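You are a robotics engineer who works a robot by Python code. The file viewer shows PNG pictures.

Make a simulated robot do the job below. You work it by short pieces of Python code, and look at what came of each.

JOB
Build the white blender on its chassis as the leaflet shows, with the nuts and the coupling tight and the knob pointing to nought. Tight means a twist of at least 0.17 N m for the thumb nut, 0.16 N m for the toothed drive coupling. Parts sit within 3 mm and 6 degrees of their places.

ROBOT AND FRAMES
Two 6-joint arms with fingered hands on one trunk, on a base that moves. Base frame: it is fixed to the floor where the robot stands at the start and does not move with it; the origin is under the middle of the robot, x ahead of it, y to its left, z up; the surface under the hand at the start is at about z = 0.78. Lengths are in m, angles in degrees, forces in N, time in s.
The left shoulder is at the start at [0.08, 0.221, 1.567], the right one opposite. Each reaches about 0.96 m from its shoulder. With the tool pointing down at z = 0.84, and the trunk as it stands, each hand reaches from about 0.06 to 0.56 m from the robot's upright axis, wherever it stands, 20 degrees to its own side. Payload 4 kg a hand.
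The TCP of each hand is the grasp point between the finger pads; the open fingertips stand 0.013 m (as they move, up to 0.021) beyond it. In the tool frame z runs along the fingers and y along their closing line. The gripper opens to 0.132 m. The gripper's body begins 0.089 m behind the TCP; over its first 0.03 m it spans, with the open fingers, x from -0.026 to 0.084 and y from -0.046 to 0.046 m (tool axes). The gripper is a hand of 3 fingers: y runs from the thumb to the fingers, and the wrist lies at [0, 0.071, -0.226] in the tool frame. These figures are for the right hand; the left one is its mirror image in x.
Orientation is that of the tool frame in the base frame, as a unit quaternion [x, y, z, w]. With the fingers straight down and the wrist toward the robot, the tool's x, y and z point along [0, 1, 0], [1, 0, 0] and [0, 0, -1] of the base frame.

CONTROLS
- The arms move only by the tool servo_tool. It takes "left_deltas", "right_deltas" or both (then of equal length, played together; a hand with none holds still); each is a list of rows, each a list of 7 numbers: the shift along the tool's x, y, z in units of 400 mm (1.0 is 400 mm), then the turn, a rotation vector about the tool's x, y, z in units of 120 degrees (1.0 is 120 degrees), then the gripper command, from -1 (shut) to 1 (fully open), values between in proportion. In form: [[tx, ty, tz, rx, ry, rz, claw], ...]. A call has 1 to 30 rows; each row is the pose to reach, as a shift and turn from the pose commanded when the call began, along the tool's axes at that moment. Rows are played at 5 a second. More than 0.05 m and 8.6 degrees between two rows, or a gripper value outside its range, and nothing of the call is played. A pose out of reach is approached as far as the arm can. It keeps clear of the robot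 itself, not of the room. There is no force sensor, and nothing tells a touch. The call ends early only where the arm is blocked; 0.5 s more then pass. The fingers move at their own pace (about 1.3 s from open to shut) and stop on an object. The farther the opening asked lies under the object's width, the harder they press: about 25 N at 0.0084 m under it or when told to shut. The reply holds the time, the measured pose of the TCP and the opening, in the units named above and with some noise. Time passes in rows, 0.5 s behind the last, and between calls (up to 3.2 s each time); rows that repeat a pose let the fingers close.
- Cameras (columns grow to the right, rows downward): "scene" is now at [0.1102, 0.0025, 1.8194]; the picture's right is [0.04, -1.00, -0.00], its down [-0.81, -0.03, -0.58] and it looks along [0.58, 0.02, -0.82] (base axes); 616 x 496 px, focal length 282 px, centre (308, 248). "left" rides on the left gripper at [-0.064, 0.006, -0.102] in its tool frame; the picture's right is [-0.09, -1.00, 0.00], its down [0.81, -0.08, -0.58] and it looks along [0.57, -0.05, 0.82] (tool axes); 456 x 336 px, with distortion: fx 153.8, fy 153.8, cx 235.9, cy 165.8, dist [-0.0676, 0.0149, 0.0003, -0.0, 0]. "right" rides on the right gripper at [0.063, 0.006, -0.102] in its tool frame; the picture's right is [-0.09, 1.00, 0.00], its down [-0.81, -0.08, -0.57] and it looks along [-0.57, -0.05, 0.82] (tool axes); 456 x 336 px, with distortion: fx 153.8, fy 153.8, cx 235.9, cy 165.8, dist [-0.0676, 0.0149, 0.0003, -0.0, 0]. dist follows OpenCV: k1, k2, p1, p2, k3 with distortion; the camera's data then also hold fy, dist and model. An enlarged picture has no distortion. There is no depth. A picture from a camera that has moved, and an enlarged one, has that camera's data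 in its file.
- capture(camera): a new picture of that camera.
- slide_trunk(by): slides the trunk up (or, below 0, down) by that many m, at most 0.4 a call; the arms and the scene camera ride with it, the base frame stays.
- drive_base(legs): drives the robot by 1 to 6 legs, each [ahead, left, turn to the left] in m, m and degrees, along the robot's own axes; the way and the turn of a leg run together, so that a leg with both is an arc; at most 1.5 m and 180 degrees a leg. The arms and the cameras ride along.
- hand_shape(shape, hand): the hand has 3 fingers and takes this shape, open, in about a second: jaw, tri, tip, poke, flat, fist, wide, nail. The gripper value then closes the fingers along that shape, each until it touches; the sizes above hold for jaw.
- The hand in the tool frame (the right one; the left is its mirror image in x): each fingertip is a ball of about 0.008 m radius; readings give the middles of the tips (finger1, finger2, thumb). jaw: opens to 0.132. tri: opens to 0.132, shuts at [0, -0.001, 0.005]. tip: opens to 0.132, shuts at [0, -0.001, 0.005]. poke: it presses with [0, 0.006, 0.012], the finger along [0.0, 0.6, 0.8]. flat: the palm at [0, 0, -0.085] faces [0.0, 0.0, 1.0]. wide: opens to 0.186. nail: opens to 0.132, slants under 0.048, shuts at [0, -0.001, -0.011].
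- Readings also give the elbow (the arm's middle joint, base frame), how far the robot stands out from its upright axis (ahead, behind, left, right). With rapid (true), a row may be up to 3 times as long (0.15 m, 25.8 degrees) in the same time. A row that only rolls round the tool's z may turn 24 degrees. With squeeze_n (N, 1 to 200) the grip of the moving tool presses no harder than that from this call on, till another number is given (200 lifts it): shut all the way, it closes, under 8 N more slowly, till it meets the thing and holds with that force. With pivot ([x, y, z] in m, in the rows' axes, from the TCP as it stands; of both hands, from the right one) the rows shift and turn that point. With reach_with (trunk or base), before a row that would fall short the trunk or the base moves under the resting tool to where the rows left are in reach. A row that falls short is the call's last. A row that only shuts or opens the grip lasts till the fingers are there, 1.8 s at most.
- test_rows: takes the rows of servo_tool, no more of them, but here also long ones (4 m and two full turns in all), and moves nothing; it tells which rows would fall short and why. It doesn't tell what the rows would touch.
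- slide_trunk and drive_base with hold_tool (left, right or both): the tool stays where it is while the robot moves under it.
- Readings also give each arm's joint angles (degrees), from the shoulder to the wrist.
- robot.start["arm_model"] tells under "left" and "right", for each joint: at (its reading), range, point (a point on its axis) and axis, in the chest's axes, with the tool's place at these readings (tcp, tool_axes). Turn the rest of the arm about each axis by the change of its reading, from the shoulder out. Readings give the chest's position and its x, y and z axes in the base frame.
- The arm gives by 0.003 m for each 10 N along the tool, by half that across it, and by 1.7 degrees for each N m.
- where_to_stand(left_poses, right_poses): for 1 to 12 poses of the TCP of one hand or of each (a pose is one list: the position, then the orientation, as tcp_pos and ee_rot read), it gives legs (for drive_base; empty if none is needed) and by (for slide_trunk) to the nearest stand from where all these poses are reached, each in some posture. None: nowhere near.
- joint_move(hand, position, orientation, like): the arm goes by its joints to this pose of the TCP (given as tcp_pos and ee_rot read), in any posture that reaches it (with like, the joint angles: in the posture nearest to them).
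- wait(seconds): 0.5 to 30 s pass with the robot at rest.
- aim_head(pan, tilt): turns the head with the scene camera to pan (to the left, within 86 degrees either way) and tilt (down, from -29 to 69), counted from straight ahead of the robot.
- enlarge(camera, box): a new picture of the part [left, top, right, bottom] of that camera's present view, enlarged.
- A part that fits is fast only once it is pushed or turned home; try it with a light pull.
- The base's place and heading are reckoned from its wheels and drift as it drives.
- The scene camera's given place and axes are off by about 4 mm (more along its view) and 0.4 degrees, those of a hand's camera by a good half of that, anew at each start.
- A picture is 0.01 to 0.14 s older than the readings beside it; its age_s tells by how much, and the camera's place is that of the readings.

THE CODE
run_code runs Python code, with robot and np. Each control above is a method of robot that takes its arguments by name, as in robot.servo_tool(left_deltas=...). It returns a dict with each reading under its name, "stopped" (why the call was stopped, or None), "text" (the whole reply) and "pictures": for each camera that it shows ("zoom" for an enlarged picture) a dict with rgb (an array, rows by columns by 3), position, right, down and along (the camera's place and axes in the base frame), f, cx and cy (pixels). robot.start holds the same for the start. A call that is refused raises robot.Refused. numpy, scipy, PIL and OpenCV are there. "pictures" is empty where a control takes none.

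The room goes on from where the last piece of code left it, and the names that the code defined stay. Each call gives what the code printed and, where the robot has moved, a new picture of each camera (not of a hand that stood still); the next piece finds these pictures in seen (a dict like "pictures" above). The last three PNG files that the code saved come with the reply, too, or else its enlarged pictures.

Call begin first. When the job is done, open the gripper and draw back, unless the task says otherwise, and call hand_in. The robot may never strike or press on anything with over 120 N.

Request:
begin()

```text
The code runs in /workdir/runs/start0.
t: 0.0
left_tcp_pos: [0.7295, 0.2205, 1.0364]
left_ee_rot: [0.686, 0.685, 0.174, 0.175]
left_finger_gap: 0.1321
left_shape: jaw
left_fingertips: [[-0.012, 0.0734, 0.0049], [0.0117, 0.0741, 0.0048], [0.0004, -0.075, 0.0045]]
left_joint angles: [0.0, 36.7, 0.0, 56.7, 0.0, -104.5, 0.0]
left_elbow: [0.3328, 0.2228, 1.2927]
right_tcp_pos: [0.6265, -0.3114, 0.9887]
right_ee_rot: [0.707, 0.707, 0.0, -0.001]
right_finger_gap: 0.1316
right_shape: jaw
right_fingertips: [[0.0116, 0.0743, 0.0048], [-0.0117, 0.0743, 0.0045], [-0.0003, -0.0753, 0.0037]]
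right_joint angles: [8.3, 45.9, 0.0, 30.7, -5.9, -116.1, -9.0]
right_elbow: [0.3743, -0.2626, 1.3345]
trunk travel left (down, up): [-0.82, 0.02]
robot x, y, heading: [0.002, 0.0027, 0.2]
stands out: [0.807, 0.29, 0.292, 0.355]
chest position: [0.0062, -0.0003, 1.5665]
chest axes: [[1.0, 0.0, -0.0037], [0.0, 1.0, 0.0003], [0.0037, -0.0003, 1.0]]
head pan, tilt: [2.4, 54.4]
at 0 s; pictures: scene, right, left
```

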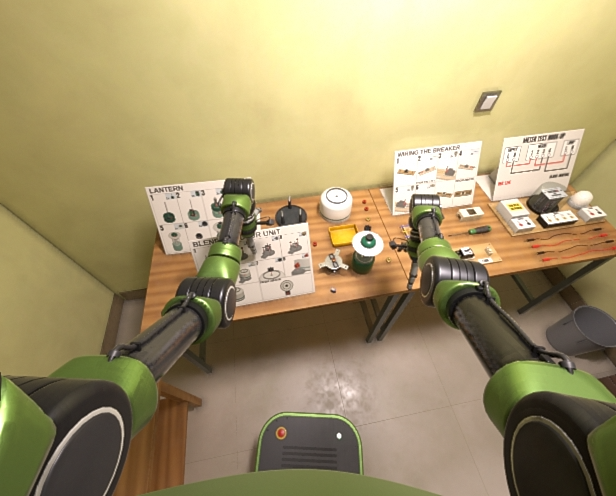

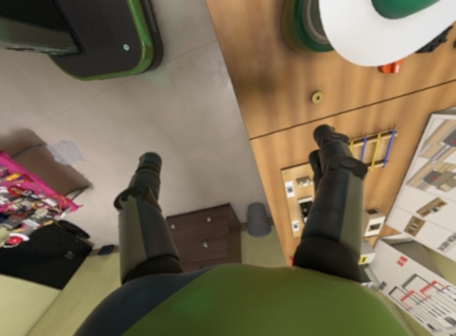

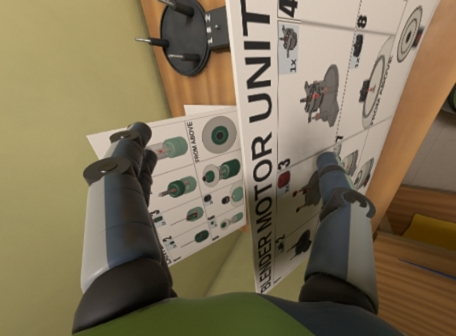

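```python
import json
print({k:(v if k not in('pictures',) else None) for k,v in robot.start.items() if k!='text'})
a=robot.enlarge(camera='scene',box=[180,170,420,330])
b=robot.enlarge(camera='scene',box=[270,180,400,300])
c=robot.enlarge(camera='scene',box=[200,210,320,310])
```

```text
{'stopped': None, 't': 0.0, 'left_tcp_pos': [0.7295, 0.2205, 1.0364], 'left_ee_rot': [0.686, 0.685, 0.174, 0.175], 'left_finger_gap': 0.1321, 'left_shape': 'jaw', 'left_fingertips': [[-0.012, 0.0734, 0.0049], [0.0117, 0.0741, 0.0048], [0.0004, -0.075, 0.0045]], 'left_joint angles': [0.0, 36.7, 0.0, 56.7, 0.0, -104.5, 0.0], 'left_elbow': [0.3328, 0.2228, 1.2927], 'right_tcp_pos': [0.6265, -0.3114, 0.9887], 'right_ee_rot': [0.707, 0.707, 0.0, -0.001], 'right_finger_gap': 0.1316, 'right_shape': 'jaw', 'right_fingertips': [[0.0116, 0.0743, 0.0048], [-0.0117, 0.0743, 0.0045], [-0.0003, -0.0753, 0.0037]], 'right_joint angles': [8.3, 45.9, 0.0, 30.7, -5.9, -116.1, -9.0], 'right_elbow': [0.3743, -0.2626, 1.3345], 'trunk travel left (down, up)': [-0.82, 0.02], 'robot x, y, heading': [0.002, 0.0027, 0.2], 'stands out': [0.807, 0.29, 0.292, 0.355], 'chest position': [0.0062, -0.0003, 1.5665], 'chest axes': [[1.0, 0.0, -0.0037], [0.0, 1.0, 0.0003], [0.0037, -0.0003, 1.0]], 'head pan, tilt': [2.4, 54.4], 'pictures': None, 'arm_model': {'left': {'at': [0.0, 36.65, 0.0, 56.68, 0.0, -104.53, 0.0], 'range': [[-107.0, 107.0], [-66.0, 124.0], [0.0, 0.0], [2.0, 147.0], [-164.0, 164.0], [-115.0, 115.0], [-172.0, 172.0]], 'point': [[0.0737, 0.2213, 0.104], [0.0741, 0.2212, 0.0004], [0.1416, 0.2212, -0.0896], [0.3295, 0.2212, -0.2769], [0.4411, 0.2212, -0.308], [0.6732, 0.2212, -0.2936], [0.6598, 0.2211, -0.3623]], 'axis': [[-0.0037, 0.0003, 1.0], [0.0, -1.0, 0.0003], [0.0, 0.0, 0.0], [0.0, -1.0, 0.0003], [-0.9981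, 0.0, -0.0619], [0.0, -1.0, 0.0002], [0.1906, 0.0002, 0.9817]], 'slides': [False, False, False, False, False, False, False], 'tcp': [0.7208, 0.2211, -0.5252], 'tool_axes': [[0.0, 1.0, -0.0002], [0.8745, 0.0001, 0.485], [0.485, -0.0002, -0.8745]]}, 'right': {'at': [8.34, 45.87, 0.0, 30.75, -5.93, -116.06, -9.03], 'range': [[-107.0, 107.0], [-66.0, 124.0], [0.0, 0.0], [2.0, 147.0], [-164.0, 164.0], [-115.0, 115.0], [-172.0, 172.0]], 'point': [[0.0737, -0.2204, 0.1041], [0.0741, -0.2204, 0.0005], [0.1543, -0.2322, -0.0776], [0.3674, -0.2634, -0.2323], [0.4643, -0.2775, -0.2942], [0.6884, -0.3104, -0.3472], [0.6437, -0.3104, -0.4011]], 'axis': [[0.0037, -0.0003, -1.0], [-0.145, -0.9894, -0.0003], [0.0, 0.0, 0.0], [-0.145, -0.9894, -0.0003], [0.9634, -0.1412, -0.2279], [-0.121, -0.9876, 0.1004], [-0.6381, -0.0001, -0.7699]], 'slides': [False, False, False, False, False, False, False], 'tcp': [0.619, -0.3104, -0.5732], 'tool_axes': [[0.0001, 1.0, -0.0002], [1.0, -0.0001, 0.0061], [0.0061, -0.0002, -1.0]]}}}
at 0 s; pictures: 002_zoom.png, 003_zoom.png, 004_zoom.png
```

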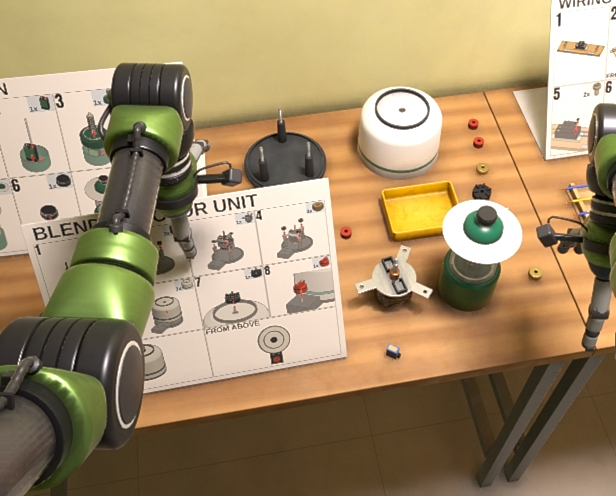

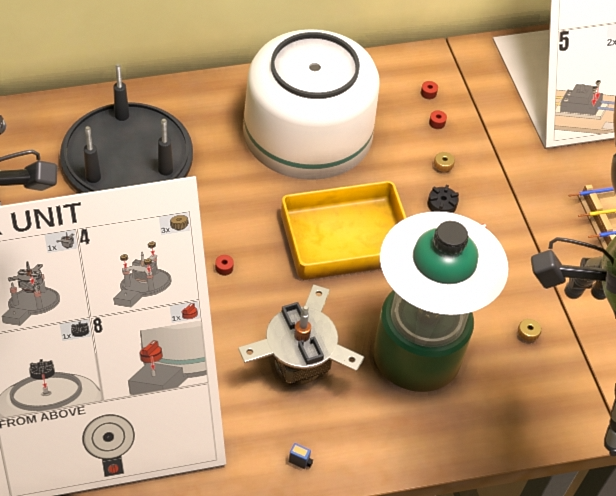

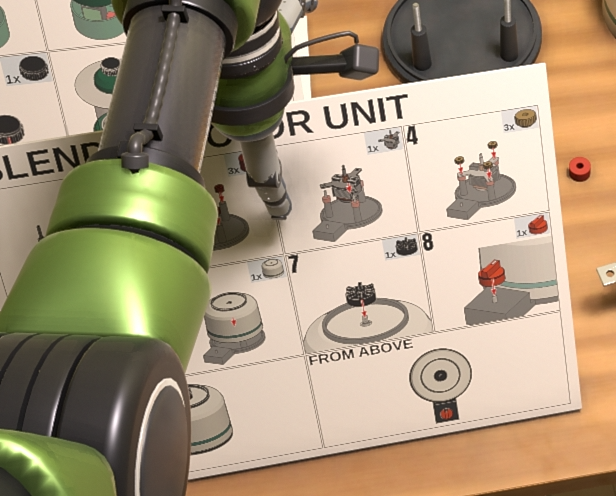

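```python
from scipy.spatial.transform import Rotation as Rot, Slerp
from PIL import Image, ImageDraw
import cv2, time
S={'last':robot.start}
GR={'left':1.0,'right':1.0}
def upd(r):
    S['last']=r
    return r
def pose(h,r=None):
    r=r or S['last']
    return np.array(r[h+'_tcp_pos']),Rot.from_quat(r[h+'_ee_rot'])
def rd(r=None):
    r=r or S['last']
    for h in('left','right'):
        print(h,r[h+'_tcp_pos'],r[h+'_ee_rot'],'gap',r[h+'_finger_gap'],r[h+'_shape'],'J',r[h+'_joint angles'])
    print('t',r['t'],'stopped',r['stopped'],'base',r['robot x, y, heading'],'chest',r['chest position'],'trunk',r['trunk travel left (down, up)'])
def rows_to(h,p1,R1=None,g=None,step=0.04,astep=7.5,hold=0,p0=None,R0=None):
    if p0 is None: p0,R0=pose(h)
    if R1 is None: R1=R0
    if g is None: g=GR[h]
    d=R0.inv().apply(np.array(p1)-p0); rv=(R0.inv()*R1).as_rotvec()
    n=int(max(1,np.ceil(np.linalg.norm(d)/step),np.ceil(np.degrees(np.linalg.norm(rv))/astep)))
    rows=[list(d*k/n/0.4)+list(np.degrees(rv)*k/n/120)+[g] for k in range(1,n+1)]
    rows+= [rows[-1]]*hold
    return [[float(x) for x in r] for r in rows]
def move(h,p1,R1=None,g=None,step=0.04,astep=7.5,hold=0,**kw):
    rows=rows_to(h,p1,R1,g,step,astep,hold)
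    if len(rows)>30:
        p0,R0=pose(h)
        R1=R1 if R1 is not None else R0
        Rm=R0*Rot.from_rotvec((R0.inv()*R1).as_rotvec()/2)
        r=move(h,(p0+np.array(p1))/2,Rm,g,step,astep,0,**kw)
        if r['stopped']: return r
        return move(h,p1,R1,g,step,astep,hold,**kw)
    if g is not None: GR[h]=g
    r=upd(robot.servo_tool(**{h+'_deltas':rows},**kw))
    if r['stopped']: print('STOPPED',r['stopped'])
    return r
def save(img,name):
    Image.fromarray(np.asarray(img).astype('uint8')).save(name)
p,R=pose('left')
r=move('left',p+[-0.03,0,0.16])
rd(); print(r['text'])
```

```text
left [0.7162, 0.2209, 1.0955] [0.684, 0.685, 0.177, 0.176] gap 0.1321 jaw J [0.0, 34.5, 0.0, 70.3, 0.0, -115.7, 0.0]
right [0.6267, -0.3116, 0.9889] [0.707, 0.707, -0.001, -0.001] gap 0.1316 jaw J [8.4, 46.1, 0.0, 30.3, -5.9, -115.9, -9.0]
t 1.8 stopped None base [0.002, 0.0027, 0.2] chest [0.0062, -0.0003, 1.5665] trunk [-0.82, 0.02]
t: 1.8
left_tcp_pos: [0.7162, 0.2209, 1.0955]
left_ee_rot: [0.684, 0.685, 0.177, 0.176]
left_finger_gap: 0.1321
left_shape: jaw
left_fingertips: [[-0.012, 0.0734, 0.0049], [0.0117, 0.0741, 0.0048], [0.0004, -0.075, 0.0045]]
left_joint angles: [0.0, 34.5, 0.0, 70.3, 0.0, -115.7, 0.0]
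left_elbow: [0.3228, 0.2209, 1.2799]
left hand out of reach, approached as far as the arm can: row 2 (row 2: joint 5 at its end (1 is at the shoulder); short by 0.005 m and 0.0 degrees)
right_tcp_pos: [0.6267, -0.3116, 0.9889]
right_ee_rot: [0.707, 0.707, -0.001, -0.001]
right_finger_gap: 0.1316
right_shape: jaw
right_fingertips: [[0.0116, 0.0743, 0.0048], [-0.0117, 0.0743, 0.0045], [-0.0003, -0.0753, 0.0037]]
right_joint angles: [8.4, 46.1, 0.0, 30.3, -5.9, -115.9, -9.0]
right_elbow: [0.3724, -0.2624, 1.336]
left joints allow a turn about the tool's z of: [170.0, -170.0]
trunk travel left (down, up): [-0.82, 0.02]
robot x, y, heading: [0.002, 0.0027, 0.2]
stands out: [0.795, 0.29, 0.292, 0.356]
chest position: [0.0062, -0.0003, 1.5665]
chest axes: [[1.0, 0.0, -0.0037], [0.0, 1.0, 0.0003], [0.0037, -0.0003, 1.0]]
head pan, tilt: [2.4, 54.4]
at 2 s; pictures: scene, left
```

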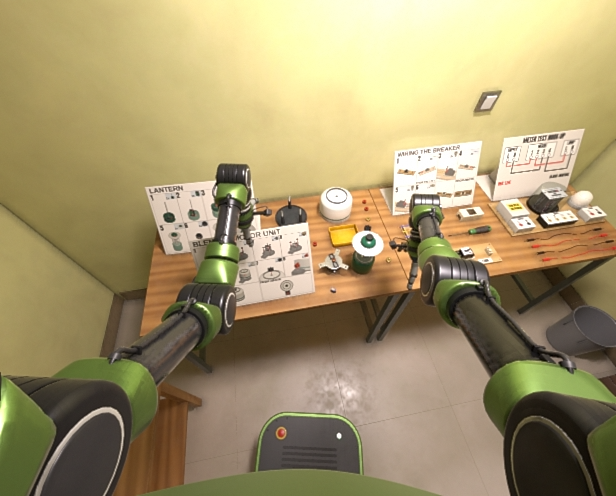

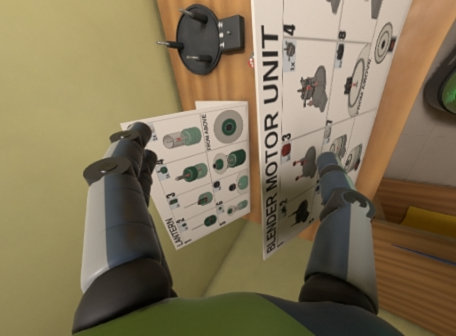

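```python
AM=robot.start['arm_model']
def chest(r=None):
    r=r or S['last']
    return np.array(r['chest position']),np.array(r['chest axes']).T
def fk_chest(h,q,pts=False):
    m=AM[h]; Rm=np.eye(3); t=np.zeros(3); P=[]
    for i in range(7):
        ax=np.array(m['axis'][i]); pt=np.array(m['point'][i])
        P.append(Rm@pt+t)
        if np.linalg.norm(ax)<0.5: continue
        Ri=Rot.from_rotvec(ax/np.linalg.norm(ax)*np.radians(q[i]-m['at'][i])).as_matrix()
        t=Rm@(pt-Ri@pt)+t; Rm=Rm@Ri
    p=Rm@np.array(m['tcp'])+t; Rt=Rm@np.array(m['tool_axes']).T
    if pts: return p,Rt,np.array(P)
    return p,Rt
def fk(h,q,ch=None):
    c,A=ch or chest(); p,Rt,P=fk_chest(h,q,True)
    return c+A@p,Rot.from_matrix(A@Rt),(c+P@A.T)
from scipy.optimize import least_squares
IDX=[0,1,3,4,5,6]
def ik(h,p,R,q0,ch=None):
    rg=np.array(AM[h]['range'])[IDX]
    def f(x):
        q=np.zeros(7); q[IDX]=x
        pp,RR,_=fk(h,q,ch)
        return np.r_[(pp-p)*1000,np.degrees((RR*R.inv()).as_rotvec())*3]
    x0=np.clip(np.array(q0,float)[IDX],rg[:,0]+.01,rg[:,1]-.01)
    s=least_squares(f,x0,bounds=(rg[:,0],rg[:,1]),max_nfev=60)
    q=np.zeros(7); q[IDX]=s.x
    return q,np.linalg.norm(s.fun)
for h in('left','right'):
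    p,R,P=fk(h,S['last'][h+'_joint angles']); print(p,R.as_quat())
def ray(pic,u,v):
    x=(u-pic['cx'])/pic['f']; y=(v-pic['cy'])/pic.get('fy',pic['f'])
    if pic.get('dist') is not None:
        K=np.array([[pic['f'],0,pic['cx']],[0,pic.get('fy',pic['f']),pic['cy']],[0,0,1]])
        x,y=cv2.undistortPointsIter(np.array([[[u,v]]],float),K,np.array(pic['dist'],float),None,None,(3,100,1e-9))[0,0]
    d=np.array(pic['right'])*x+np.array(pic['down'])*y+np.array(pic['along'])
    return np.array(pic['position']),d/np.linalg.norm(d)
def onz(pic,u,v,z):
    o,d=ray(pic,u,v); return o+d*(z-o[2])/d[2]
def proj(pic,P):
    P=np.atleast_2d(P)-np.array(pic['position'])
    X=np.stack([P@np.array(pic[k]) for k in('right','down','along')],1)
    K=np.array([[pic['f'],0,pic['cx']],[0,pic.get('fy',pic['f']),pic['cy']],[0,0,1]])
    D=np.array(pic['dist'],float) if pic.get('dist') is not None else np.zeros(5)
    return cv2.projectPoints(X,np.zeros(3),np.zeros(3),K,D)[0][:,0]
def tri(obs):
    A=np.zeros((3,3)); b=np.zeros(3); L=[]
    for pic,u,v in obs:
        o,d=ray(pic,u,v); M=np.eye(3)-np.outer(d,d); A+=M; b+=M@o; L.append((o,M))
    X=np.linalg.solve(A,b)
    return X,[round(float(np.linalg.norm(M@(X-o)))*1000,1) for o,M in L]
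np.set_printoptions(precision=4,suppress=True,linewidth=150)
sc=seen['scene']; print({k:v for k,v in sc.items() if k!='rgb'}); print({k:v for k,v in seen['left'].items() if k!='rgb'})
for n,(u,v) in dict(edgeL=(240,317),edgeR=(400,294),back=(330,193),chassis=(291,216),cover=(336,212),tray=(343,236),motor=(334,266),lantern=(364,264),switch=(333,290),red=(315,244),red2=(364,202),red3=(366,208),nut=(367,219),coup=(367,228),nut2=(388,260),leafBR=(315,292),leafBL=(215,308)).items():
    print(n,onz(sc,u,v,0.78))
```

```text
[0.71236299 0.22095804 1.09829316] [0.68443009 0.68442521 0.17767887 0.17761703]
[ 0.62324971 -0.31106273  0.99092984] [7.07598556e-01 7.06614259e-01 6.78708270e-04 3.34374091e-04]
{'position': array([0.1102, 0.0025, 1.8194]), 'right': array([ 0.0411, -0.9992, -0.0004]), 'down': array([-0.8147, -0.0333, -0.5789]), 'along': array([ 0.5784,  0.0242, -0.8154]), 'f': 281.9, 'cx': 308.0, 'cy': 248.0, 'age_s': 0.033}
{'position': array([0.6707, 0.1581, 1.1887]), 'right': array([-0.8717, -0.0931, -0.4812]), 'down': array([-0.3446,  0.8146,  0.4666]), 'along': array([ 0.3485,  0.5725, -0.7421]), 'f': 153.8, 'cx': 235.9, 'cy': 165.8, 'fy': 153.8, 'dist': array([-0.0676,  0.0149,  0.0003, -0.    ,  0.    ]), 'model': 'radial', 'age_s': 0.032}
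edgeL [0.5111 0.2817 0.78  ]
edgeR [ 0.6343 -0.3485  0.78  ]
back [ 1.2059 -0.0675  0.78  ]
chassis [1.0369 0.1248 0.78  ]
cover [ 1.0725 -0.0967  0.78  ]
tray [ 0.9227 -0.1269  0.78  ]
motor [ 0.7567 -0.083   0.78  ]
lantern [ 0.7722 -0.2134  0.78  ]
switch [ 0.6412 -0.0775  0.78  ]
red [0.8712 0.0023 0.78  ]
red2 [ 1.1474 -0.2409  0.78  ]
red3 [ 1.1058 -0.2479  0.78  ]
nut [ 1.0326 -0.2471  0.78  ]
coup [ 0.9756 -0.2425  0.78  ]
nut2 [ 0.7973 -0.3201  0.78  ]
leafBR [ 0.6292 -0.0042  0.78  ]
leafBL [0.5437 0.3865 0.78  ]
at 2 s; pictures: none, as the robot has not moved
```

```python
print(onz(sc,113,293,0),onz(sc,125,293,0),onz(sc,190,392,0.75),onz(sc,200,402,0.0),onz(sc,310,413,0.25),onz(sc,310,413,0.35))
q=[42,22,0,80,0,-100,0]
p,R,P=fk('left',q); print(p,R.as_matrix(),P)
r=upd(robot.joint_move(hand='left',position=list(p),orientation=list(R.as_quat()),like=q)); rd()
a=robot.enlarge(camera='scene',box=[185,215,325,320])
```

```text
[0.952 1.426 0.   ] [0.9555 1.3407 0.    ] [0.2498 0.412  0.75  ] [0.2993 0.6277 0.    ] [ 0.2487 -0.0007  0.25  ] [ 0.2398 -0.0005  0.35  ]
[0.5385 0.6335 1.0522] [[-0.6691  0.5523  0.4972]
 [ 0.7431  0.4972  0.4478]
 [ 0.0001  0.6691 -0.7431]] [[0.0803 0.221  1.6703]
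 [0.0803 0.2209 1.5667]
 [0.1117 0.2492 1.4624]
 [0.2109 0.3386 1.2332]
 [0.2963 0.4155 1.2188]
 [0.4653 0.5677 1.2672]
 [0.4672 0.5692 1.1972]]
left [0.5397, 0.6336, 1.0524] [0.379, 0.854, 0.325, 0.144] gap 0.1321 jaw J [42.2, 21.8, 0.0, 80.7, 0.1, -100.7, -0.1]
right [0.6262, -0.3104, 0.9893] [0.707, 0.707, -0.001, -0.001] gap 0.1316 jaw J [8.3, 46.2, 0.0, 30.0, -5.9, -115.8, -9.0]
t 4.7 stopped None base [0.002, 0.0027, 0.2] chest [0.005, 0.0007, 1.5685] trunk [-0.82, 0.02]
at 5 s; pictures: scene, left, 008_zoom.png
```

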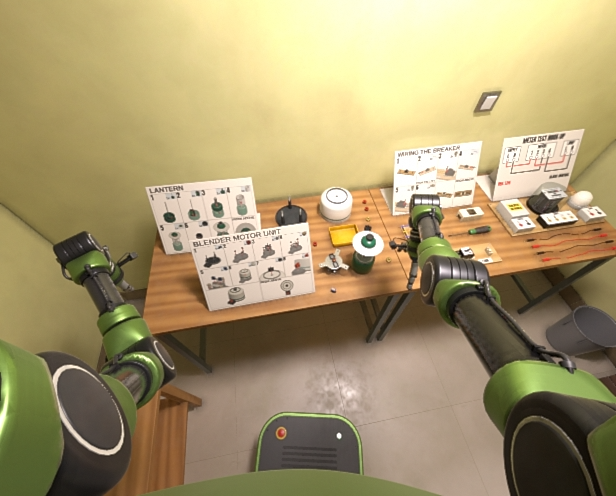

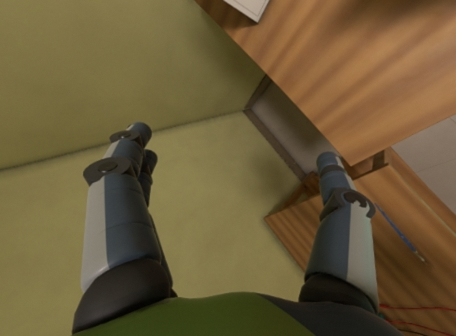

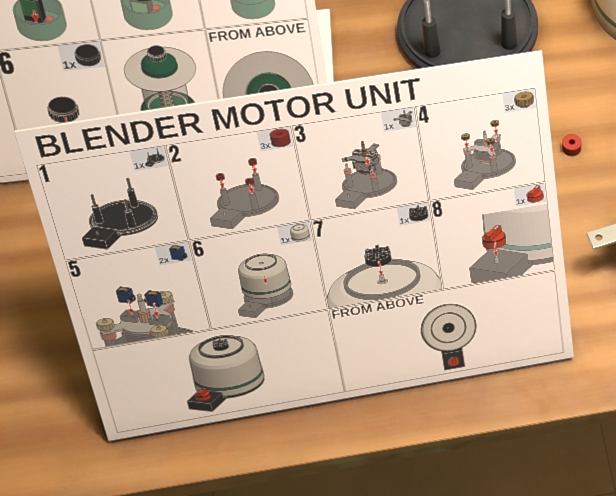

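```python
a=robot.enlarge(camera='scene',box=[190,232,260,288])
b=robot.enlarge(camera='scene',box=[248,226,318,282])
c=robot.enlarge(camera='scene',box=[210,262,320,312])
```

```text
at 5 s; pictures: 010_zoom.png, 011_zoom.png, 012_zoom.png
```

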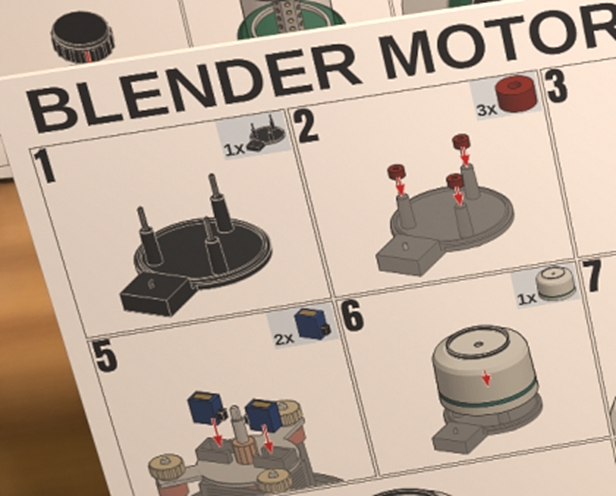

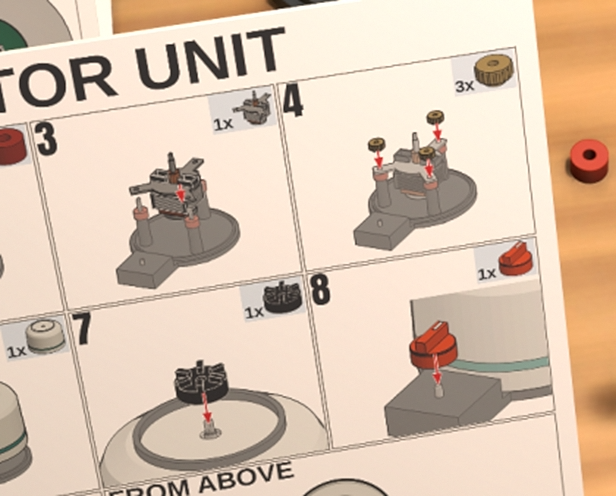

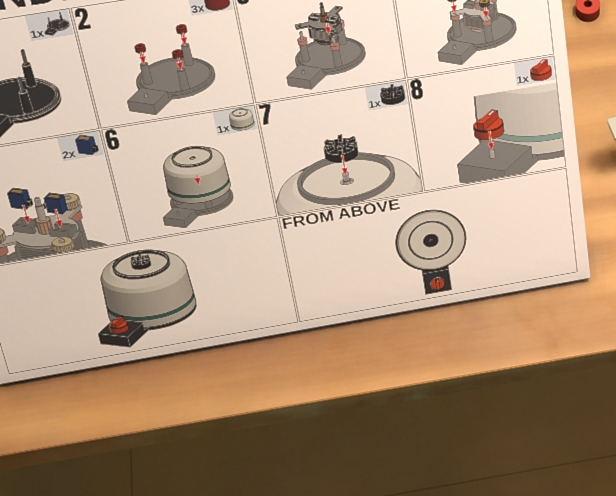

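```python
a=robot.enlarge(camera='right',box=[270,0,456,150])
b=robot.enlarge(camera='scene',box=[345,185,435,275])
c=robot.enlarge(camera='scene',box=[380,190,616,330])
```

```text
at 5 s; pictures: 013_zoom.png, 014_zoom.png, 015_zoom.png
```

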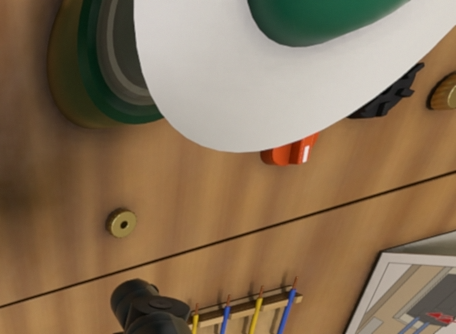

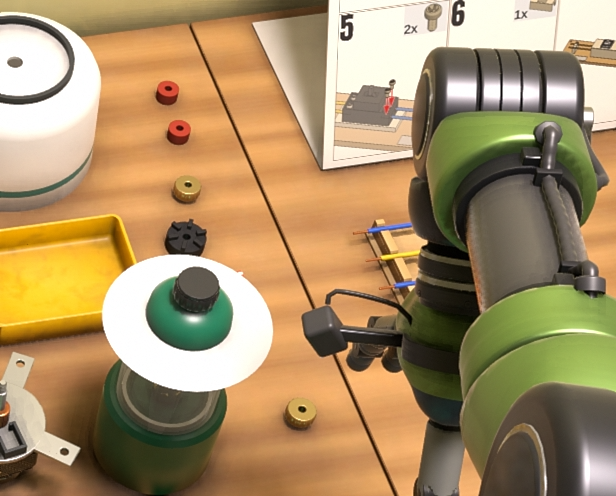

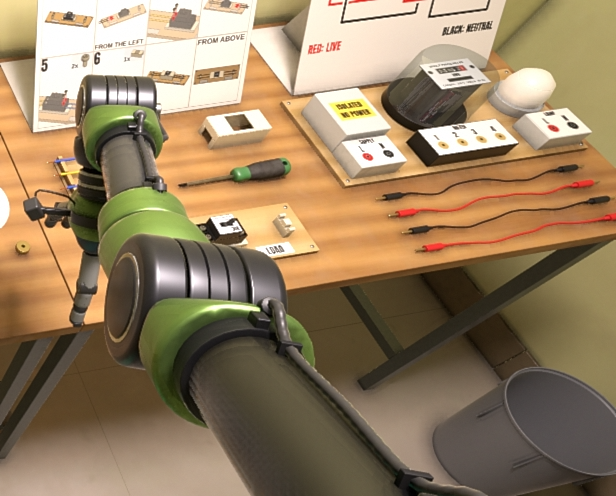

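```python
def RZ(psi,tilt=0):
    a=np.radians(psi); y=np.array([np.cos(a),np.sin(a),0]); z=np.array([0,0,-1.]); x=np.cross(y,z)
    return Rot.from_matrix(np.stack([x,y,z],1))
def yaw(R): 
    y=R.as_matrix()[:,1]; return np.degrees(np.arctan2(y[1],y[0]))
sc=seen['scene']
print('legs',onz(sc,368,341,0),onz(sc,381,340,0),onz(sc,211,372,0))
for psi in(-150,-120,-90,-60,-30,30,60,90,120,150):
    s=np.sign(psi)
    q,e=ik('right',np.array([0.42,-0.35,1.1]),RZ(psi),[10,10,0,80,s*30,-80,s*80])
    q2,e2=ik('right',np.array([0.42,-0.35,1.1]),RZ(psi),[10,10,0,80,-s*30,-80,-s*80])
    print(psi,q.round(),round(e,1),q2.round(),round(e2,1))
```

```text
legs [ 0.686  -0.3582  0.    ] [ 0.6958 -0.4422  0.    ] [0.4602 0.6034 0.    ]
-150 [  -4.  -27.    0.  131.  -28.  -50. -172.] 145.1 [ 31.  -5.   0. 124.  34. -96. 130.] 0.0
-120 [ -13.  -39.    0.  127.  -48.  -27. -172.] 202.7 [  32.    1.    0.  118.   44. -113.  108.] 0.0
-90 [  29.   -3.    0.  119.   42. -115.   84.] 46.4 [  29.   -3.    0.  119.   42. -115.   84.] 46.4
-60 [  24.   -8.    0.  122.   28. -115.   54.] 90.8 [  24.   -8.    0.  122.   28. -115.   54.] 90.8
-30 [  21.  -13.    0.  124.    7. -115.   14.] 114.5 [  21.  -13.    0.  124.    7. -115.   14.] 114.5
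30 [  15.   -6.    0.  121.  -35. -115.  -67.] 75.2 [  15.   -6.    0.  121.  -35. -115.  -67.] 75.2
60 [  11.   -1.    0.  118.  -44. -115.  -94.] 26.1 [  11.   -1.    0.  118.  -44. -115.  -94.] 26.1
90 [ 52. -35.   0. 129.  40. -35. 172.] 181.7 [  10.   -1.    0.  120.  -41. -106. -116.] 0.0
120 [ 40. -21.   0. 131.  21. -60. 172.] 118.7 [  13.   -6.    0.  126.  -28.  -90. -140.] 0.0
150 [ 27. -11.   0. 129.   9. -76. 172.] 43.4 [  19.   -9.    0.  128.   -7.  -80. -170.] 0.0
at 5 s; pictures: none, as the robot has not moved
```

```python
def play(h,poses,g=None,hold=0,**kw):
    "poses: list of (p,R) absolute; played in chunks from measured pose"
    if g is None: g=GR[h]
    GR[h]=g
    poses=list(poses)+[poses[-1]]*hold
    while poses:
        p0,R0=pose(h); ch=poses[:30]; poses=poses[30:]
        rows=[[float(x) for x in list(R0.inv().apply(p-p0)/0.4)+list(np.degrees((R0.inv()*R).as_rotvec())/120)+[g]] for p,R in ch]
        r=upd(robot.servo_tool(**{h+'_deltas':rows},**kw))
        if r['stopped'] or 'out of reach' in r['text']:
            print('STOP',r['stopped'],[l for l in r['text'].split('\n') if 'reach' in l]); return r
    return r
def jposes(h,q1,q0=None):
    q0=np.array(S['last'][h+'_joint angles'] if q0 is None else q0,float); q1=np.array(q1,float)
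    off=pose(h)[0]-fk(h,S['last'][h+'_joint angles'])[0]
    for n in range(1,200):
        ps=[fk(h,q0+(q1-q0)*k/n)[:2] for k in range(n+1)]
        if all(np.linalg.norm(a[0]-b[0])<0.042 and np.degrees((a[1].inv()*b[1]).magnitude())<7.5 for a,b in zip(ps,ps[1:])): break
    return [(p+off,R) for p,R in ps[1:]]
ps=jposes('right',[12,8,0,75,-6,-100,-9]); print([p.round(3) for p,R in ps])
r=play('right',ps); rd()
```

```text
[array([ 0.612, -0.316,  0.955]), array([ 0.594, -0.32 ,  0.927]), array([ 0.572, -0.322,  0.905]), array([ 0.546, -0.324,  0.891]), array([ 0.518, -0.324,  0.885])]
left [0.5395, 0.6339, 1.0526] [0.379, 0.854, 0.325, 0.144] gap 0.1321 jaw J [42.1, 21.9, 0.0, 80.3, 0.0, -100.5, 0.0]
right [0.5178, -0.3237, 0.8843] [0.705, 0.682, 0.115, 0.16] gap 0.1316 jaw J [12.1, 7.8, 0.0, 75.1, -5.9, -99.5, -9.2]
t 6.4 stopped None base [0.002, 0.0027, 0.2] chest [0.0046, 0.0007, 1.5685] trunk [-0.82, 0.02]
at 6 s; pictures: scene, right
```

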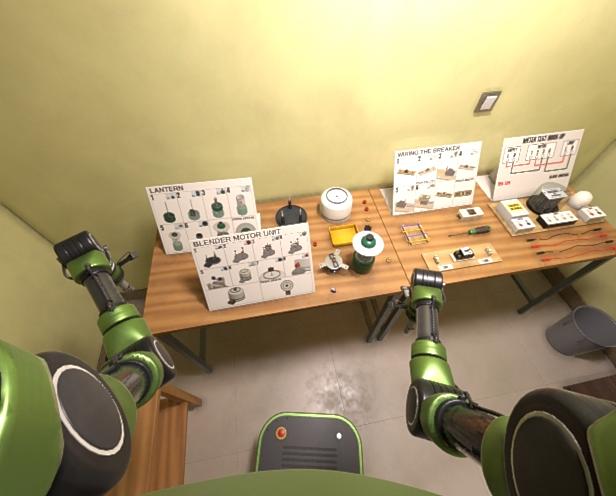

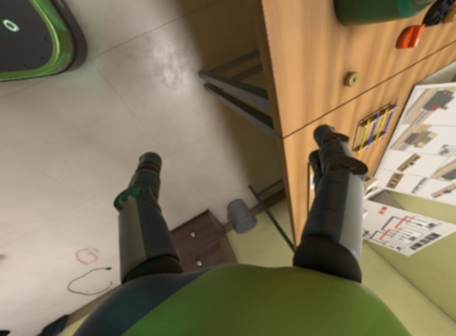

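```python
P0=robot.start['pictures']
print('leaf TL',tri([(P0['left'],255,293),(sc,188.7,240.7)]))
print('lantern top cands',[onz(sc,368.5,237,z) for z in(0.95,1.0,1.05)])
print('lantern base',onz(sc,363,273,0.78),onz(sc,352.5,263,0.78),onz(sc,374,263,0.78))
print('nut2',tri([(P0['right'],317.5,98),(sc,388.8,260.6),(seen['right'],351,78)]))
print('knob',tri([(P0['right'],389,68),(seen['right'],409,37)]))
print('leaf TR',[onz(sc,308,222.7,z) for z in(0.95,1.0,1.05)])
q1,e=ik('right',np.array([0.42,-0.35,1.14]),RZ(110),[12,-3,0,122,-33,-95,-130]); print(q1,e)
ps=jposes('right',q1); print([p.round(3) for p,R in ps])
import os; print(os.listdir('.'))
```

```text
leaf TL (array([0.672 , 0.4372, 1.0414]), [2.8, 2.8])
lantern top cands [array([ 0.7888, -0.204 ,  0.95  ]), array([ 0.7497, -0.192 ,  1.    ]), array([ 0.7106, -0.18  ,  1.05  ])]
lantern base [ 0.7266 -0.2052  0.78  ] [ 0.7752 -0.1631  0.78  ] [ 0.7791 -0.2567  0.78  ]
nut2 (array([ 0.7897, -0.3198,  0.7772]), [3.8, 6.1, 3.0])
knob (array([ 0.9035, -0.2712,  0.7824]), [3.3, 3.3])
leaf TR [array([0.8519, 0.0343, 0.95  ]), array([0.8092, 0.0326, 1.    ]), array([0.7665, 0.0309, 1.05  ])]
[  11.339    -1.9063    0.      128.2992  -33.9289 -100.7393 -135.6057] 3.661565793344737e-12
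[array([ 0.525, -0.32 ,  0.898]), array([ 0.531, -0.317,  0.913]), array([ 0.535, -0.314,  0.927]), array([ 0.537, -0.311,  0.942]), array([ 0.537, -0.308,  0.956]), array([ 0.535, -0.306,  0.97 ]), array([ 0.532, -0.305,  0.984]), array([ 0.527, -0.305,  0.998]), array([ 0.521, -0.305,  1.012]), array([ 0.514, -0.307,  1.025]), array([ 0.506, -0.309,  1.039]), array([ 0.496, -0.312,  1.052]), array([ 0.486, -0.317,  1.065]), array([ 0.475, -0.322,  1.079]), array([ 0.463, -0.328,  1.093]), array([ 0.45 , -0.335,  1.107]), array([ 0.437, -0.343,  1.121]), array([ 0.424, -0.351,  1.136])]
['now.json', '.link', '.new', '.mark', '.shown', 'printed.txt', 'pics']
at 6 s; pictures: none, as the robot has not moved
```

```python
r=play('right',ps)
ql,e=ik('left',np.array([0.38,0.42,1.16]),RZ(-100),[25,-3,0,122,33,-95,130]); print(ql,e)
ps=jposes('left',ql); print([p.round(3) for p,R in ps])
if e<1 and min(p[2] for p,R in ps)>0.98 and max(p[0] for p,R in ps)<0.6:
    r=play('left',ps)
rd()
```

```text
[ 56.161  -23.4384   0.     139.8673  23.3819 -62.1323 172.    ] 144.25801292855576
[array([0.527, 0.641, 1.054]), array([0.515, 0.646, 1.056]), array([0.502, 0.651, 1.058]), array([0.488, 0.654, 1.059]), array([0.473, 0.655, 1.061]), array([0.458, 0.655, 1.062]), array([0.443, 0.654, 1.063]), array([0.428, 0.651, 1.064]), array([0.414, 0.646, 1.064]), array([0.4  , 0.64 , 1.065]), array([0.386, 0.633, 1.065]), array([0.374, 0.625, 1.065]), array([0.363, 0.615, 1.065]), array([0.352, 0.604, 1.066]), array([0.344, 0.593, 1.066]), array([0.336, 0.581, 1.068]), array([0.33 , 0.568, 1.069]), array([0.325, 0.554, 1.072]), array([0.322, 0.541, 1.075]), array([0.32 , 0.527, 1.08 ]), array([0.32 , 0.513, 1.086]), array([0.321, 0.499, 1.093]), array([0.322, 0.486, 1.102]), array([0.325, 0.473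, 1.112]), array([0.328, 0.46 , 1.124]), array([0.332, 0.448, 1.138])]
left [0.5384, 0.6339, 1.0529] [0.379, 0.854, 0.325, 0.144] gap 0.1321 jaw J [42.1, 21.9, 0.0, 80.4, 0.0, -100.6, 0.0]
right [0.4217, -0.3507, 1.1372] [-0.172, 0.985, -0.001, -0.001] gap 0.1316 jaw J [11.4, -2.1, 0.0, 128.4, -34.1, -100.6, -135.5]
t 11.2 stopped None base [0.002, 0.0027, 0.2] chest [0.0021, 0.0005, 1.5673] trunk [-0.82, 0.02]
at 11 s; pictures: scene, right
```

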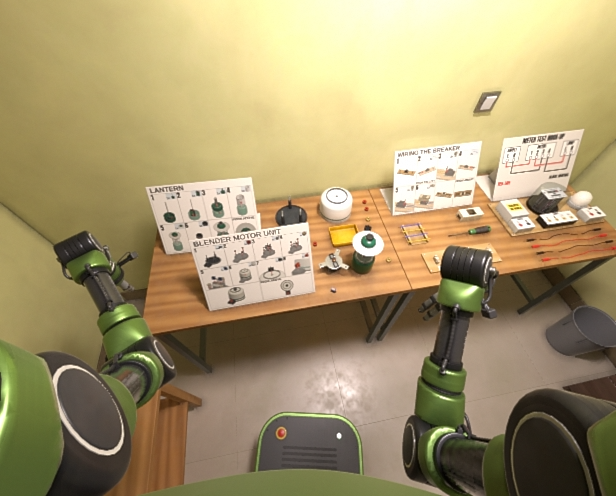

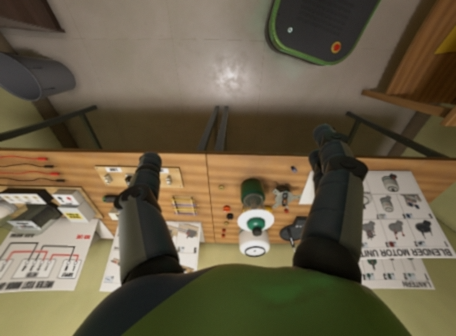

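```python
def ikm(h,p,R,ch=None,near=None):
    near=np.array(S['last'][h+'_joint angles'] if near is None else near,float)
    best=None
    for s in [near,[10,20,0,80,-35,-90,-110],[10,20,0,80,35,-90,110],[10,20,0,80,0,-100,0]]:
        q,e=ik(h,np.array(p,float),R,s,ch)
        k=(e>0.5,e if e>0.5 else np.abs(q-near).max())
        if best is None or k<best[0]: best=(k,q,e)
        if e<0.5 and s is near: break
    return best[1],best[2]
ql,e=ikm('left',[0.36,0.42,1.16],RZ(-110),near=[25,-3,0,122,-33,-95,-130]); print(ql,e)
ps=jposes('left',ql); print([p.round(3) for p,R in ps])
if e<1 and min(p[2] for p,R in ps)>0.98 and max(p[0] for p,R in ps)<0.6:
    r=play('left',ps)
    r=upd(robot.drive_base(legs=[[0.31,0.0,0]]))
rd()
```

```text
[  26.9963   -4.6541    0.      135.4852  -26.3811  -98.3747 -148.6472] 7.850043738261278e-13
[array([0.545, 0.622, 1.059]), array([0.55 , 0.609, 1.065]), array([0.553, 0.595, 1.071]), array([0.555, 0.581, 1.077]), array([0.555, 0.566, 1.082]), array([0.553, 0.551, 1.087]), array([0.55 , 0.537, 1.091]), array([0.546, 0.522, 1.096]), array([0.539, 0.508, 1.099]), array([0.532, 0.495, 1.103]), array([0.523, 0.482, 1.106]), array([0.512, 0.471, 1.11 ]), array([0.501, 0.46 , 1.113]), array([0.488, 0.451, 1.116]), array([0.475, 0.443, 1.12 ]), array([0.461, 0.436, 1.123]), array([0.446, 0.43 , 1.128]), array([0.43 , 0.426, 1.132]), array([0.414, 0.423, 1.138]), array([0.398, 0.421, 1.144]), array([0.382, 0.42 , 1.151]), array([0.365, 0.421, 1.159])]
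left [0.6639, 0.4235, 1.1567] [0.985, -0.173, 0.003, -0.003] gap 0.1321 jaw J [27.0, -5.2, 0.0, 135.5, -26.3, -97.4, -148.3]
right [0.7215, -0.3483, 1.1374] [-0.172, 0.985, -0.001, 0.0] gap 0.1316 jaw J [11.4, -2.2, 0.0, 128.5, -34.1, -100.7, -135.5]
t 19.2 stopped None base [0.3048, 0.0052, 0.3] chest [0.3017, 0.0033, 1.5683] trunk [-0.82, 0.02]
at 19 s; pictures: scene, right, left
```

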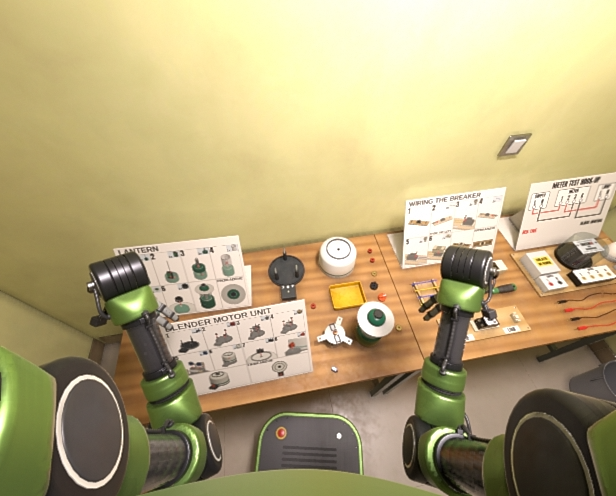

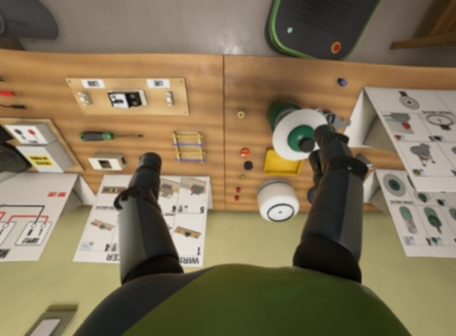

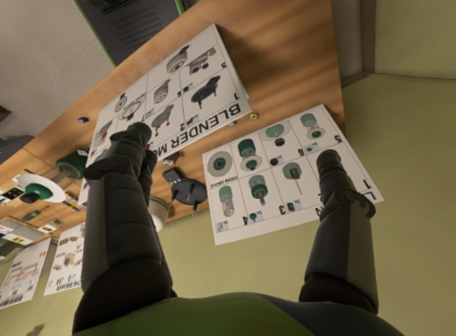

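```python
Z={}
def zoom(cam,box,name=None):
    r=robot.enlarge(camera=cam,box=[int(round(x)) for x in box]); z=r['pictures']['zoom']
    if name: Z[name]=z
    return z
Z['s1']=seen['scene'];Z['l1']=seen['left'];Z['r1']=seen['right']
zoom('scene',[255,230,410,355],'s1z')
zoom('left',[140,80,290,220],'l1z')
zoom('right',[220,70,370,220],'r1z')
```

```text
at 19 s; pictures: 023_zoom.png, 024_zoom.png, 025_zoom.png
```

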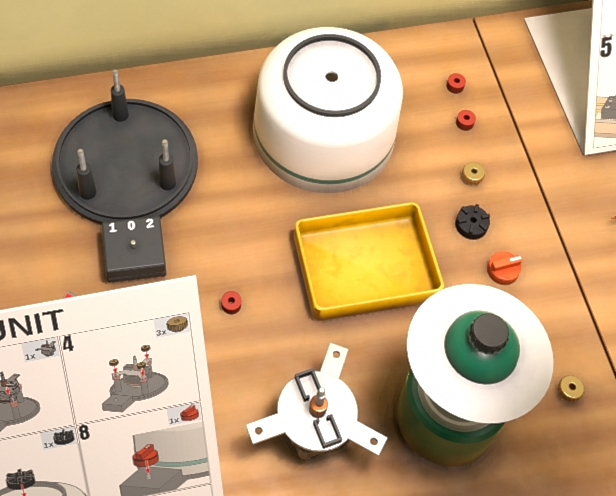

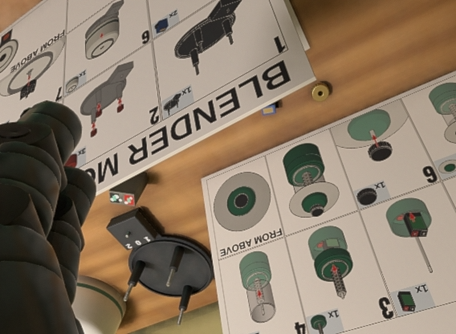

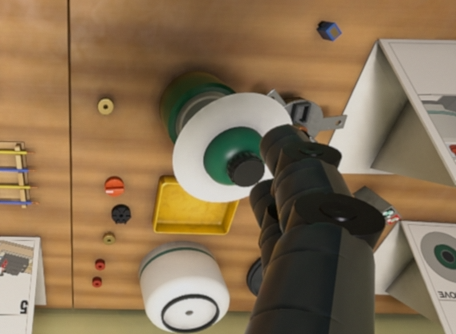

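```python
z=Z['l1z']; s=Z['s1']; l=Z['l1']; rr=Z['r1']
print('nut3',onz(z,321,92,0.787),'brush2',onz(z,270,109,0.787),'box',onz(z,125,200,0.79),onz(z,125,200,0.85))
print('leafL bottom corner',onz(l,216,25,0.78),'base back corner',onz(z,310,47,0.78))
print('blender TL',tri([(z,316,81),(sc,188.7,240.7)]))
print('lantern leaf TR',tri([(l,216,245),(s,239,236)]),'BR',tri([(z,201,179),(s,248,306)]),onz(z,201,179,0.78))
print('lantern leaf TL',tri([(l,384,200),(s,113.5,248)]),'BL',onz(l,323,104,0.78))
zr=Z['r1z']; zs=Z['s1z']
print('blender leaf BR',onz(zr,379,39,0.78),'base back R',onz(zr,339,171,0.78))
print('lantern top',tri([(zr,245,169),(zs,489,331)]))
print('cover hole',tri([(zr,190,312),(zs,332,76)]))
for n,a,b in [('red2',(97,281),(456,80)),('red3',(99,264),(465.5,117)),('nut1',(109,238),(473,171)),('coup',(121,213),(473,219)),('nut2',(106,105),(571,387))]:
    print(n,tri([(zr,*a),(zs,*b)]))
for n,a,b in [('studback',(181,323),(115,72)),('studR',(124,301),(165,142)),('studL',(167,285),(81,151))]:
    print(n,tri([(z,*a),(zs,*b)]))
```

```text
nut3 [0.7618 0.4586 0.787 ] brush2 [0.7668 0.3861 0.787 ] box [0.8512 0.1194 0.79  ] [0.8193 0.1602 0.85  ]
leafL bottom corner [0.5204 0.4146 0.78  ] base back corner [0.7044 0.4561 0.78  ]
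blender TL (array([0.6736, 0.4437, 1.0374]), [5.1, 5.1])
lantern leaf TR (array([1.0063, 0.2746, 1.0397]), [1.4, 1.4]) BR (array([0.8447, 0.2566, 0.8   ]), [3.6, 3.6]) [0.8511 0.2489 0.78  ]
lantern leaf TL (array([0.9402, 0.7021, 1.0334]), [4.5, 4.5]) BL [0.7773 0.6726 0.78  ]
blender leaf BR [ 0.6204 -0.0036  0.78  ] base back R [0.7931 0.0724 0.78  ]
lantern top (array([ 0.7578, -0.1993,  0.9807]), [3.8, 3.8])
cover hole (array([ 1.0707, -0.089 ,  0.8802]), [5.1, 5.1])
red2 (array([ 1.1427, -0.2391,  0.7783]), [6.4, 6.4])
red3 (array([ 1.0948, -0.2465,  0.777 ]), [5.1, 5.1])
nut1 (array([ 1.0206, -0.2469,  0.7842]), [5.3, 5.3])
coup (array([ 0.9617, -0.2418,  0.7849]), [5.7, 5.7])
nut2 (array([ 0.7847, -0.3162,  0.7958]), [3.3, 3.3])
studback (array([1.0809, 0.134 , 0.8661]), [1.4, 1.4])
studR (array([0.9898, 0.0753, 0.8766]), [1.8, 1.8])
studL (array([0.9775, 0.1577, 0.8727]), [2.6, 2.6])
at 19 s; pictures: none, as the robot has not moved
```

```python
def hand_pts(h,gap=0.132):
    sx=1 if h=='right' else -1; o=gap/2+0.008
    L=[([0,o,0.005],0.022),([0,-o,0.005],0.012),([0,max(o,0.04),-0.035],0.026),([0,-max(o,0.04),-0.035],0.016),([0,0.04,-0.07],0.028),([0,-0.04,-0.07],0.02),
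       ([0,0,-0.11],0.048),([0.064*sx,0.006,-0.112],0.024),([0,0.02,-0.16],0.05),([0,0.045,-0.195],0.05),([0,0.071,-0.226],0.06)]
    return L
for psi in (20,0,-20):
  for ti in(20,):
    R=RZ(psi)*Rot.from_euler('x',-ti,degrees=True)
    print(psi,R.as_matrix()[:,2],ikm('right',[0.74,-0.40,1.16],R))
Rv=Rot.from_matrix(np.stack([[1,0,0],[0,-1,0],[0,0,-1]],1))
for q in ([25,10,0,95,-10,-100,60],[25,15,0,95,30,-100,90],[30,15,0,100,0,-100,0]):
    p,R,P=fk('right',q); print(q,p,R.apply([-0.57,-0.05,0.82]))
```

```text
20 [ 0.3214  0.117  -0.9397] (array([  29.7858,   -3.43  ,    0.    ,  127.3059,  -16.2096, -115.    ,  -60.1349]), np.float64(67.93762131862196))
0 [ 0.342   0.     -0.9397] (array([  29.0874,   -7.0407,    0.    ,  129.0297,  -10.0906, -115.    ,  -35.5175]), np.float64(78.61014736275654))
-20 [ 0.3214 -0.117  -0.9397] (array([  27.41  ,   -8.9287,    0.    ,  129.8033,   -2.7305, -115.    ,   -9.1282]), np.float64(83.7698362826384))
[25, 10, 0, 95, -10, -100, 60] [ 0.7846 -0.5349  1.0629] [-0.5406 -0.633  -0.5539]
[25, 15, 0, 95, 30, -100, 90] [ 0.8541 -0.4073  1.0694] [-0.4103  0.0299 -0.9113]
[30, 15, 0, 100, 0, -100, 0] [ 0.9009 -0.5191  1.1417] [ 0.2743 -0.8153 -0.5098]
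at 19 s; pictures: none, as the robot has not moved
```

```python
res=[]
for q5 in range(-100,101,10):
  for q6 in range(-112,-40,12):
    for q7 in range(-168,169,12):
        q=[20,0,0,125,q5,q6,q7]; p,R,P=fk('right',q)
        c=p+R.apply([0.063,0.006,-0.102]); d=np.array([0.3,0,0.85])-c; d/=np.linalg.norm(d)
        a=np.degrees(np.arccos(d@R.apply([-0.57,-0.05,0.82])/1.0))
        if a<30: res.append((np.abs(np.array(q)-S['last']['right_joint angles']).max(),a,q,p))
res.sort(key=lambda t:t[0])
for t in res[:6]: print(t)
ps=jposes('right',res[0][2]); print([p.round(2) for p,R in ps])
```

```text
(np.float64(231.5), np.float64(29.528026455179607), [20, 0, 0, 125, 70, -112, 96], array([ 0.7631, -0.1915,  1.1835]))
(np.float64(231.5), np.float64(28.084658425882594), [20, 0, 0, 125, 80, -112, 96], array([ 0.7554, -0.163 ,  1.2075]))
(np.float64(231.5), np.float64(27.45678375612572), [20, 0, 0, 125, 90, -112, 96], array([ 0.7438, -0.1389,  1.2346]))
(np.float64(231.5), np.float64(27.705442972689177), [20, 0, 0, 125, 100, -112, 96], array([ 0.7286, -0.12  ,  1.264 ]))
(np.float64(243.5), np.float64(29.095698961148646), [20, 0, 0, 125, 40, -112, 108], array([ 0.743 , -0.2893,  1.1329]))
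(np.float64(243.5), np.float64(26.221171454239368), [20, 0, 0, 125, 50, -112, 108], array([ 0.7477, -0.2545,  1.1436]))
[array([ 0.74, -0.33,  1.14]), array([ 0.75, -0.32,  1.13]), array([ 0.76, -0.31,  1.14]), array([ 0.77, -0.3 ,  1.14]), array([ 0.79, -0.29,  1.14]), array([ 0.8 , -0.28,  1.15]), array([ 0.81, -0.27,  1.15]), array([ 0.82, -0.26,  1.16]), array([ 0.83, -0.26,  1.17]), array([ 0.83, -0.25,  1.17]), array([ 0.84, -0.25,  1.18]), array([ 0.85, -0.25,  1.18]), array([ 0.85, -0.25,  1.19]), array([ 0.86, -0.25,  1.19]), array([ 0.86, -0.25,  1.2 ]), array([ 0.86, -0.25,  1.2 ]), array([ 0.86, -0.25,  1.2 ]), array([ 0.87, -0.25,  1.2 ]), array([ 0.86, -0.25,  1.2 ]), array([ 0.86, -0.25,  1.2 ]), array([ 0.86, -0.25,  1.2 ]), array([ 0.86, -0.25,  1.2 ]), array([ 0.85, -0.25,  1.19]), array([ 0.85, -0.24,  1.19]), array([ 0.84, -0.24,  1.19]), array([ 0.83, -0.23,  1.18]), array([ 0.82, -0.23,  1.18]), array([ 0.81, -0.22,  1.18]), array([ 0.8 , -0.22,  1.18]), array([ 0.79, -0.21,  1.18]), array([ 0.78, -0.2 ,  1.18]), array([ 0.77, -0.19,  1.18])]
at 19 s; pictures: none, as the robot has not moved
```

```python
ps=jposes('right',[20,0,0,125,70,-110,96])
r=play('right',ps); rd()
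```

```text
left [0.6673, 0.4226, 1.1565] [0.985, -0.174, 0.001, -0.003] gap 0.1321 jaw J [27.0, -5.2, 0.0, 135.4, -26.3, -97.4, -148.2]
right [0.7758, -0.1933, 1.1821] [0.968, 0.017, 0.186, -0.167] gap 0.1316 jaw J [20.2, -0.2, 0.0, 125.3, 69.9, -110.4, 95.4]
t 26.6 stopped None base [0.305, 0.0052, 0.3] chest [0.3049, 0.0039, 1.5673] trunk [-0.82, 0.02]
at 27 s; pictures: scene, right, left
```

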